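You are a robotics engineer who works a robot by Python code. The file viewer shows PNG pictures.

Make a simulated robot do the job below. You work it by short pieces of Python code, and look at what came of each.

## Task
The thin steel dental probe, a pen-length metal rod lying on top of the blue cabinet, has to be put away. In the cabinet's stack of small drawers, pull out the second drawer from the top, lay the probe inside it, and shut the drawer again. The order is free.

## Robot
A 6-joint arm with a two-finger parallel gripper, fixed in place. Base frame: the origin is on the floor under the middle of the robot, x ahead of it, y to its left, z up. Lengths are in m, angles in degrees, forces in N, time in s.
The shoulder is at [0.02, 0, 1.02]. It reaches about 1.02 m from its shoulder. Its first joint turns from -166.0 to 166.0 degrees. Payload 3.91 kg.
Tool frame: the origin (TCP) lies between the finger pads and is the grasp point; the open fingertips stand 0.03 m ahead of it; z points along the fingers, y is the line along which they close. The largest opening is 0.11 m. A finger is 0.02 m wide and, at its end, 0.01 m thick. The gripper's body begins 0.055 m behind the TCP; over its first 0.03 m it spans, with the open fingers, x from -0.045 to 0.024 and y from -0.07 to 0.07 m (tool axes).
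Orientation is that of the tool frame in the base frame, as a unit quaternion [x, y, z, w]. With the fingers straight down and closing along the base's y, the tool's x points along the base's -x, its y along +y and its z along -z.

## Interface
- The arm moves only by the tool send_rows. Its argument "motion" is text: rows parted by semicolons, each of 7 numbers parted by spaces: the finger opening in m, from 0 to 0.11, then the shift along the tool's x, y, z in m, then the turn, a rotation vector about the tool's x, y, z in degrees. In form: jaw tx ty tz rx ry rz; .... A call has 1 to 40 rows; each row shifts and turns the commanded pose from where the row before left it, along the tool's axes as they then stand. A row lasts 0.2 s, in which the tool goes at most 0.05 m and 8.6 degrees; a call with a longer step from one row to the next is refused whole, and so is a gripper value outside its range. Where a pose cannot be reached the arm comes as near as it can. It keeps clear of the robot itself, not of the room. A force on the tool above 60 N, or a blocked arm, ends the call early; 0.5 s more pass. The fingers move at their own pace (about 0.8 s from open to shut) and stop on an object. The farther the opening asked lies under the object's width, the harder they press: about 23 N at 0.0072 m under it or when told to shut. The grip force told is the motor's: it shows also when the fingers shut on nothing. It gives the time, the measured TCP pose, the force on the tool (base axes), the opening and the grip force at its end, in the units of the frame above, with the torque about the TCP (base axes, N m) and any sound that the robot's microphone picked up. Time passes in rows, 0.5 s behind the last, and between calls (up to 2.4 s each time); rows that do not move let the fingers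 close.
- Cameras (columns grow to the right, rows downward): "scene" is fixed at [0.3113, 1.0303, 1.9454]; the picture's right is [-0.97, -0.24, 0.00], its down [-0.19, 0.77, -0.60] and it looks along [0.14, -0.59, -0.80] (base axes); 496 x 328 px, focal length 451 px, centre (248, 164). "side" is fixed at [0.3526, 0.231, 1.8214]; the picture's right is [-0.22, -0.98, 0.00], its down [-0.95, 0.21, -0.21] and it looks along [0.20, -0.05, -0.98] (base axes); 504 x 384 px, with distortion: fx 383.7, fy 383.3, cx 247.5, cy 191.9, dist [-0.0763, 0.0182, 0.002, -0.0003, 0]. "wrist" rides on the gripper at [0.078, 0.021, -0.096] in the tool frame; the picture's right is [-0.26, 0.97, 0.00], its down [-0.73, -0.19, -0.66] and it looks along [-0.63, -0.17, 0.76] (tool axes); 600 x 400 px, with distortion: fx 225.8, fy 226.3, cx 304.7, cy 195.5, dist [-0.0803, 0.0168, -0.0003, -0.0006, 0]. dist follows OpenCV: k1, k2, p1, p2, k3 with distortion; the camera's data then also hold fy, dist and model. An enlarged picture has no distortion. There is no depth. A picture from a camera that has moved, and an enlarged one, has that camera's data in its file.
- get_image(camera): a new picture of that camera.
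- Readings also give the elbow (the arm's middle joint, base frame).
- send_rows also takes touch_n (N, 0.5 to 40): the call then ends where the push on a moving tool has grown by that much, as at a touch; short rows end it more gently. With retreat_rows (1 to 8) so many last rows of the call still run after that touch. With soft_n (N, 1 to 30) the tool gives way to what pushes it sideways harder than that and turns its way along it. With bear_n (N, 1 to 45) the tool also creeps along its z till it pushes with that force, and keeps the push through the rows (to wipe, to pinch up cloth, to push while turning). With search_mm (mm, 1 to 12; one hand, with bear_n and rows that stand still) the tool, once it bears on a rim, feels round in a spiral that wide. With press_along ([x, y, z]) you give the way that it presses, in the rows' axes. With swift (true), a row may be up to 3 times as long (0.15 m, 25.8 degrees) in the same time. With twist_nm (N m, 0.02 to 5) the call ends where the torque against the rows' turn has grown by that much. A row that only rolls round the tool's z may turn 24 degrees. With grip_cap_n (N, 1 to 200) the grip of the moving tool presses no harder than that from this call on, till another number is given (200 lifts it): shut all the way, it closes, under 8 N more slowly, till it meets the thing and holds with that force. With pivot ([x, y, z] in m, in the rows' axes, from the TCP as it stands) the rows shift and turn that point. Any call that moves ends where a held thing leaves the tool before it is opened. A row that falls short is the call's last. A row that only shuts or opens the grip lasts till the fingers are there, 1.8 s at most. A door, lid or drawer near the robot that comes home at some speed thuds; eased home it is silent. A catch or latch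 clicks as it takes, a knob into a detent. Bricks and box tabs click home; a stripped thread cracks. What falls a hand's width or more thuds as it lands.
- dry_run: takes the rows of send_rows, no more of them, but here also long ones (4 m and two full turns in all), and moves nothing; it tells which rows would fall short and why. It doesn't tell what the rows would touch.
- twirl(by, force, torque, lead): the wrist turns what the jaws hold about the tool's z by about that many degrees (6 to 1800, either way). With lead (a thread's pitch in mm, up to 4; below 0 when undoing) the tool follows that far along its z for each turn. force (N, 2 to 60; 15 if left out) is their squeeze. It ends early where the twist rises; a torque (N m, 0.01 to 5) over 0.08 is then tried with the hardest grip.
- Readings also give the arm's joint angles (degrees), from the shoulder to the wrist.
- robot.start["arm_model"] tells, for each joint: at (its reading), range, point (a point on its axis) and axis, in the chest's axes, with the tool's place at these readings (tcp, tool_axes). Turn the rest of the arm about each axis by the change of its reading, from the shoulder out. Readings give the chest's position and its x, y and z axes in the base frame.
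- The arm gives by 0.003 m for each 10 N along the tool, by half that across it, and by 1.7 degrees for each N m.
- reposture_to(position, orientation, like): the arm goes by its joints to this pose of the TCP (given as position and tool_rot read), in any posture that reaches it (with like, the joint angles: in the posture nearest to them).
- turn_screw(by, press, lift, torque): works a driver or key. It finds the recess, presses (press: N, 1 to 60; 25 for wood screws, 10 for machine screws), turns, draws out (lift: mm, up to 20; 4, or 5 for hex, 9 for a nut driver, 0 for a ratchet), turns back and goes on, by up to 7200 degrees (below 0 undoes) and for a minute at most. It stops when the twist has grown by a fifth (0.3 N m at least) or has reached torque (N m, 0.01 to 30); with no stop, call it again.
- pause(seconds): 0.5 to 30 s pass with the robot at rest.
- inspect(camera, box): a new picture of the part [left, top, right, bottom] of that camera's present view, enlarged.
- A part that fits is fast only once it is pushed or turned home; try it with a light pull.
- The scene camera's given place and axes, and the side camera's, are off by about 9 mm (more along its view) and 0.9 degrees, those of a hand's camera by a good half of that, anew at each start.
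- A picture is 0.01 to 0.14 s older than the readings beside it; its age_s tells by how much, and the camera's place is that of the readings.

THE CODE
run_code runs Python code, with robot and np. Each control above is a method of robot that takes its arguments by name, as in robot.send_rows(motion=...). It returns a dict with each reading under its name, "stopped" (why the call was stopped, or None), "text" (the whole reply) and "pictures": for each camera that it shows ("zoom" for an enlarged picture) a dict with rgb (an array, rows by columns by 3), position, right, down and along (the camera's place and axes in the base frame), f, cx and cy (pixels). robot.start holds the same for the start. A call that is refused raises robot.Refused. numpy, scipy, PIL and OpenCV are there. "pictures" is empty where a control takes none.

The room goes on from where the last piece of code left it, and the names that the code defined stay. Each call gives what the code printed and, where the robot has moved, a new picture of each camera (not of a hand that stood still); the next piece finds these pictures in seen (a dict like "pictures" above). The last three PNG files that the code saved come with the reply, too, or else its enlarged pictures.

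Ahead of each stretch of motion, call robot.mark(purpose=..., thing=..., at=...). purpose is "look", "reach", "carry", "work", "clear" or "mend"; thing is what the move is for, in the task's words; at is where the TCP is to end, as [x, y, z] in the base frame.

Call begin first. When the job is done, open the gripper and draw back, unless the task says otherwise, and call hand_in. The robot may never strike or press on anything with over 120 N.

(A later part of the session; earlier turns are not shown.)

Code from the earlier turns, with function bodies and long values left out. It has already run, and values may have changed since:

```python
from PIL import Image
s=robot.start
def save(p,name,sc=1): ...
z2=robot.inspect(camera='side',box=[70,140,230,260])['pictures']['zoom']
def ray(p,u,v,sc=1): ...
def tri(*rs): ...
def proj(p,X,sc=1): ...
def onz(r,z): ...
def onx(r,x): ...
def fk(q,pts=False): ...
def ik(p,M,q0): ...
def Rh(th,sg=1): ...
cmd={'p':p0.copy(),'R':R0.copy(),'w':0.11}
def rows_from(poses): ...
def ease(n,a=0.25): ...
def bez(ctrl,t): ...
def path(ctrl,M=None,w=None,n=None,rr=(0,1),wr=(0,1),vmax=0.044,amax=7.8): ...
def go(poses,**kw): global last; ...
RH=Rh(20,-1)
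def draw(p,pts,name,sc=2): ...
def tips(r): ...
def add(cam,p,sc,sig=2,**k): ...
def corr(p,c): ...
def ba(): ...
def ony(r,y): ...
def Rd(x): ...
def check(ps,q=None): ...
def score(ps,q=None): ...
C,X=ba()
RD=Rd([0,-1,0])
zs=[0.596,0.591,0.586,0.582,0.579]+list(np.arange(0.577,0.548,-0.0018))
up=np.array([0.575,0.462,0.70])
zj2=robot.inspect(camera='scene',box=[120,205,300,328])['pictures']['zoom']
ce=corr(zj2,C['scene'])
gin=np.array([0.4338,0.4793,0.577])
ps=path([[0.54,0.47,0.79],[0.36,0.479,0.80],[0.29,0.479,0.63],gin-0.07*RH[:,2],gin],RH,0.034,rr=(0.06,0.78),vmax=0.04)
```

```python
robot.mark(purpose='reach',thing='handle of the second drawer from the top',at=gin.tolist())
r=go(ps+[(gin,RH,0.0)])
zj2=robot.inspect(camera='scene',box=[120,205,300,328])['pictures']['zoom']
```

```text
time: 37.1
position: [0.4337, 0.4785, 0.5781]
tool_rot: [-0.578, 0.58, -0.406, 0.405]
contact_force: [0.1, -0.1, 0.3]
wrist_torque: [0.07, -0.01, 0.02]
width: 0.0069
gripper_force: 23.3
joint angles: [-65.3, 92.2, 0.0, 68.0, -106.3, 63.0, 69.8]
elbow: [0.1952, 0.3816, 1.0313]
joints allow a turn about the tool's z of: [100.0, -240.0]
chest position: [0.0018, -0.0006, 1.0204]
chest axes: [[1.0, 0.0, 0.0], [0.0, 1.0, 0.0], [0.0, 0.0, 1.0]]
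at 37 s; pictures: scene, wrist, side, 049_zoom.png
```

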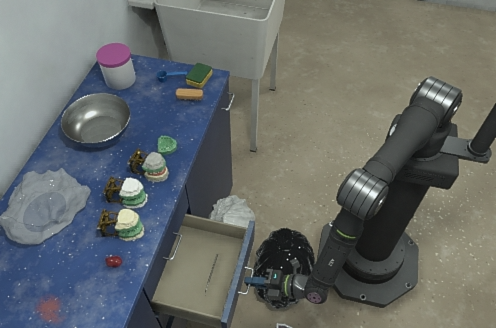

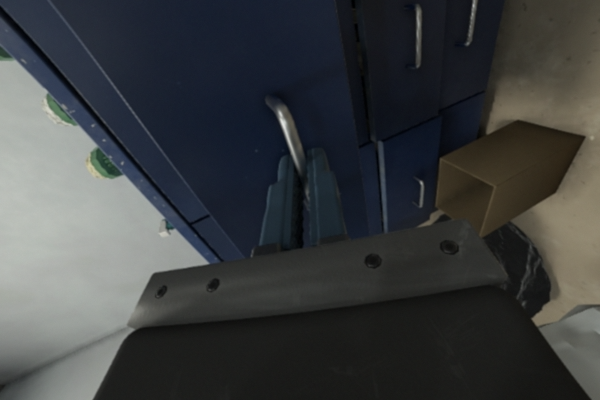

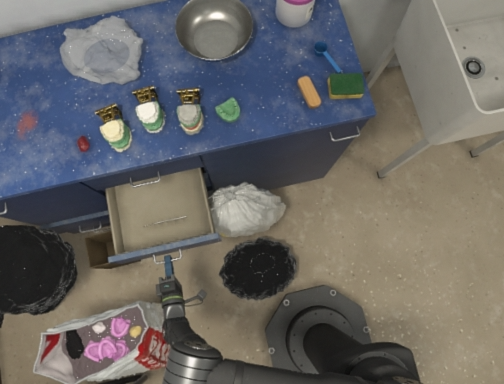

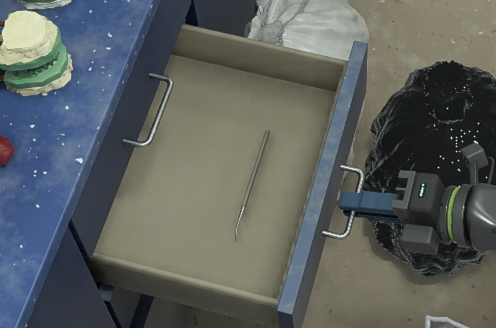

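```python
end=np.array([0.666,0.4795,0.577])
robot.mark(purpose='work',thing='second drawer from the top: shut it',at=end.tolist())
t=np.arange(1,20)/19;u=10*t**3-15*t**4+6*t**5
r=go([(gin+(end-gin)*k,RH,0.0) for k in u])
zk=robot.inspect(camera='side',box=[70,140,230,260])['pictures']['zoom']
zl=robot.inspect(camera='scene',box=[140,220,230,300])['pictures']['zoom']
```

```text
time: 41.0
position: [0.6625, 0.4798, 0.5769]
tool_rot: [-0.577, 0.581, -0.406, 0.405]
contact_force: [-6.0, 3.1, 2.3]
wrist_torque: [0.07, 0.03, -0.11]
width: 0.0069
gripper_force: 22.3
joint angles: [-46.8, 101.1, 0.0, 37.8, -110.5, 47.3, 49.2]
elbow: [0.3075, 0.3066, 0.9705]
joints allow a turn about the tool's z of: [120.0, -220.0]
chest position: [0.0017, -0.0006, 1.0204]
chest axes: [[1.0, 0.0, 0.0002], [0.0, 1.0, 0.0], [-0.0002, 0.0, 1.0]]
heard: thud
at 41 s; pictures: scene, wrist, side, 052_zoom.png, 053_zoom.png
```

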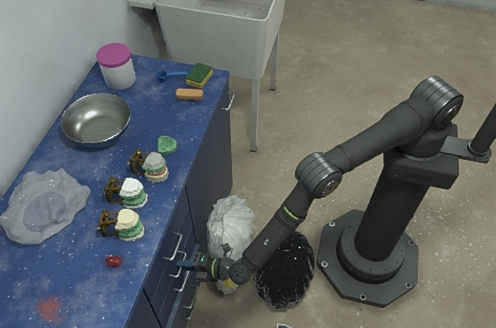

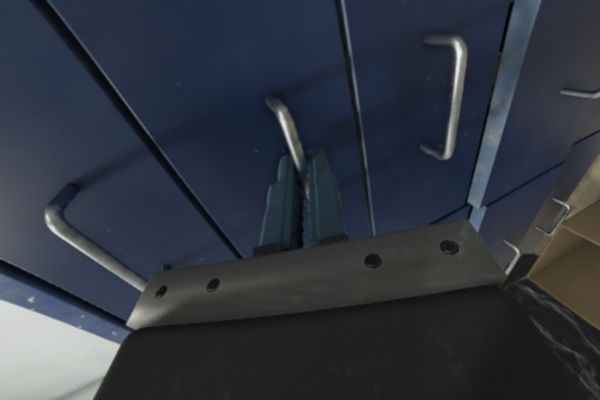

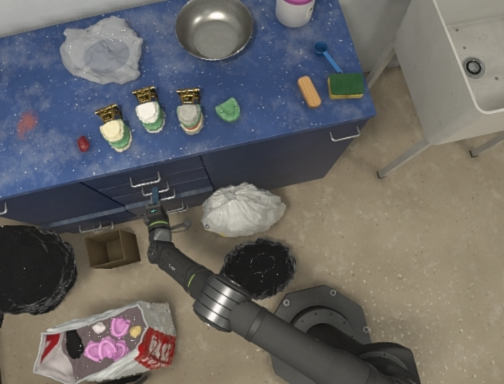

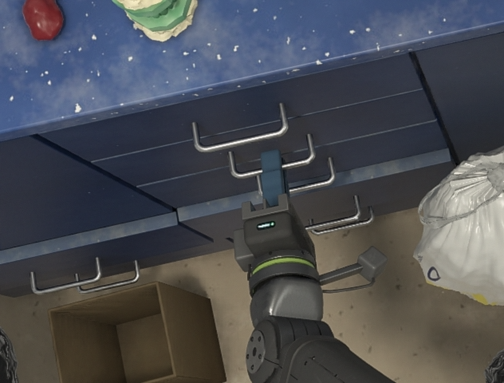

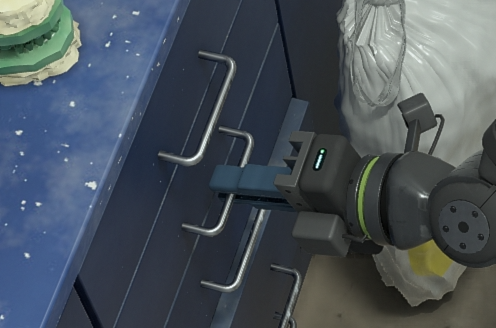

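```python
fin=np.array([0.52,0.4795,0.66])
robot.mark(purpose='clear',thing='handle of the second drawer from the top',at=fin.tolist())
rel=cmd['p']-[0.002,0,0]
keep=dict(cmd);ps=[(cmd['p'].copy(),RH,0.028)];cmd['w']=0.028
ps+=path([cmd['p']-0.09*RH[:,2],fin],RH,0.06,n=7,wr=(0.35,1))
r=go(ps)
zk=robot.inspect(camera='side',box=[70,140,230,260])['pictures']['zoom']
Image.fromarray(np.hstack([z2['rgb'],zk['rgb']]).astype(np.uint8)).save('a.png')
Image.fromarray(np.hstack([s['pictures']['side']['rgb'],r['pictures']['side']['rgb'] if 'side' in r['pictures'] else robot.get_image(camera='side')['pictures']['side']['rgb']]).astype(np.uint8)).save('b.png')
```

```text
time: 44.3
position: [0.5194, 0.4791, 0.6608]
tool_rot: [-0.578, 0.582, -0.406, 0.404]
contact_force: [-1.1, 0.6, 0.6]
wrist_torque: [0.01, -0.02, -0.03]
width: 0.06
gripper_force: 0.1
joint angles: [-57.5, 83.2, 0.0, 69.6, -110.0, 57.8, 63.0]
elbow: [0.2406, 0.3467, 1.0975]
joints allow a turn about the tool's z of: [110.0, -230.0]
chest position: [0.0018, -0.0006, 1.0204]
chest axes: [[1.0, 0.0, 0.0], [0.0, 1.0, 0.0], [0.0, 0.0, 1.0]]
at 44 s; pictures: scene, wrist, side, a.png, b.png
```

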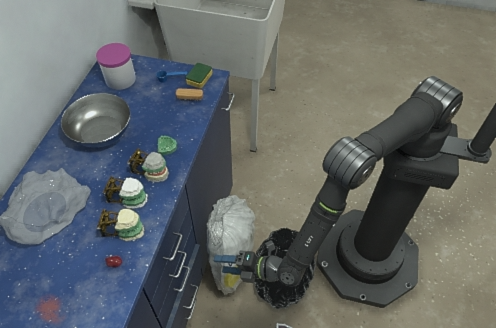

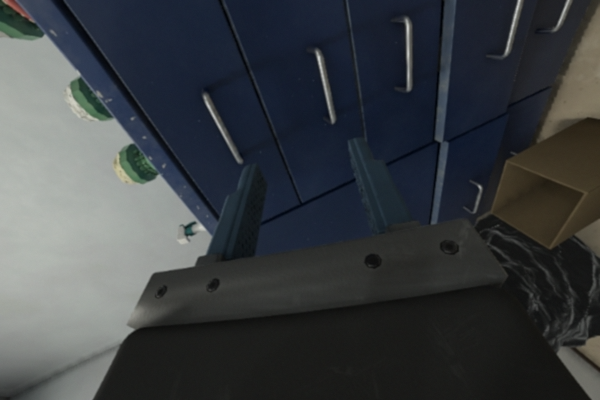

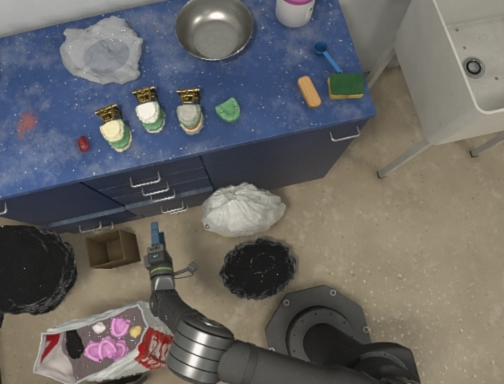

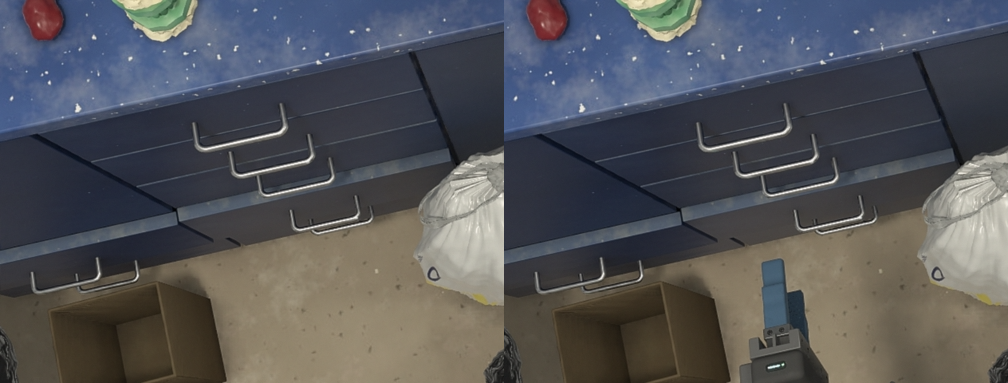

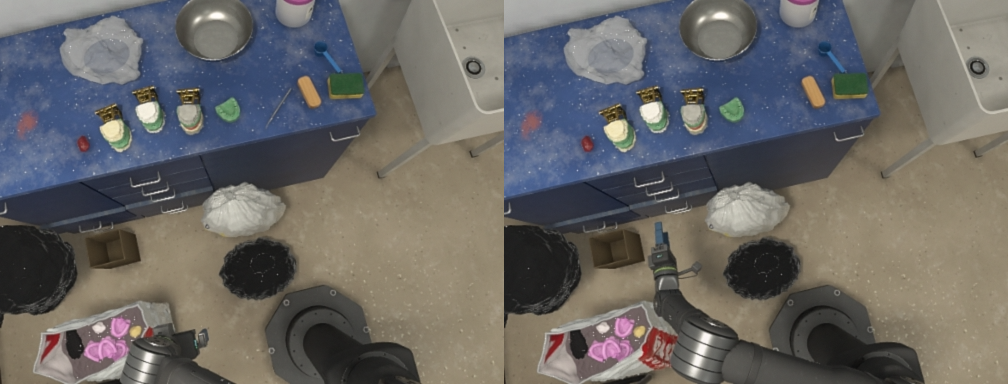

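Request:
hand_in()

```text
Handed in.
```

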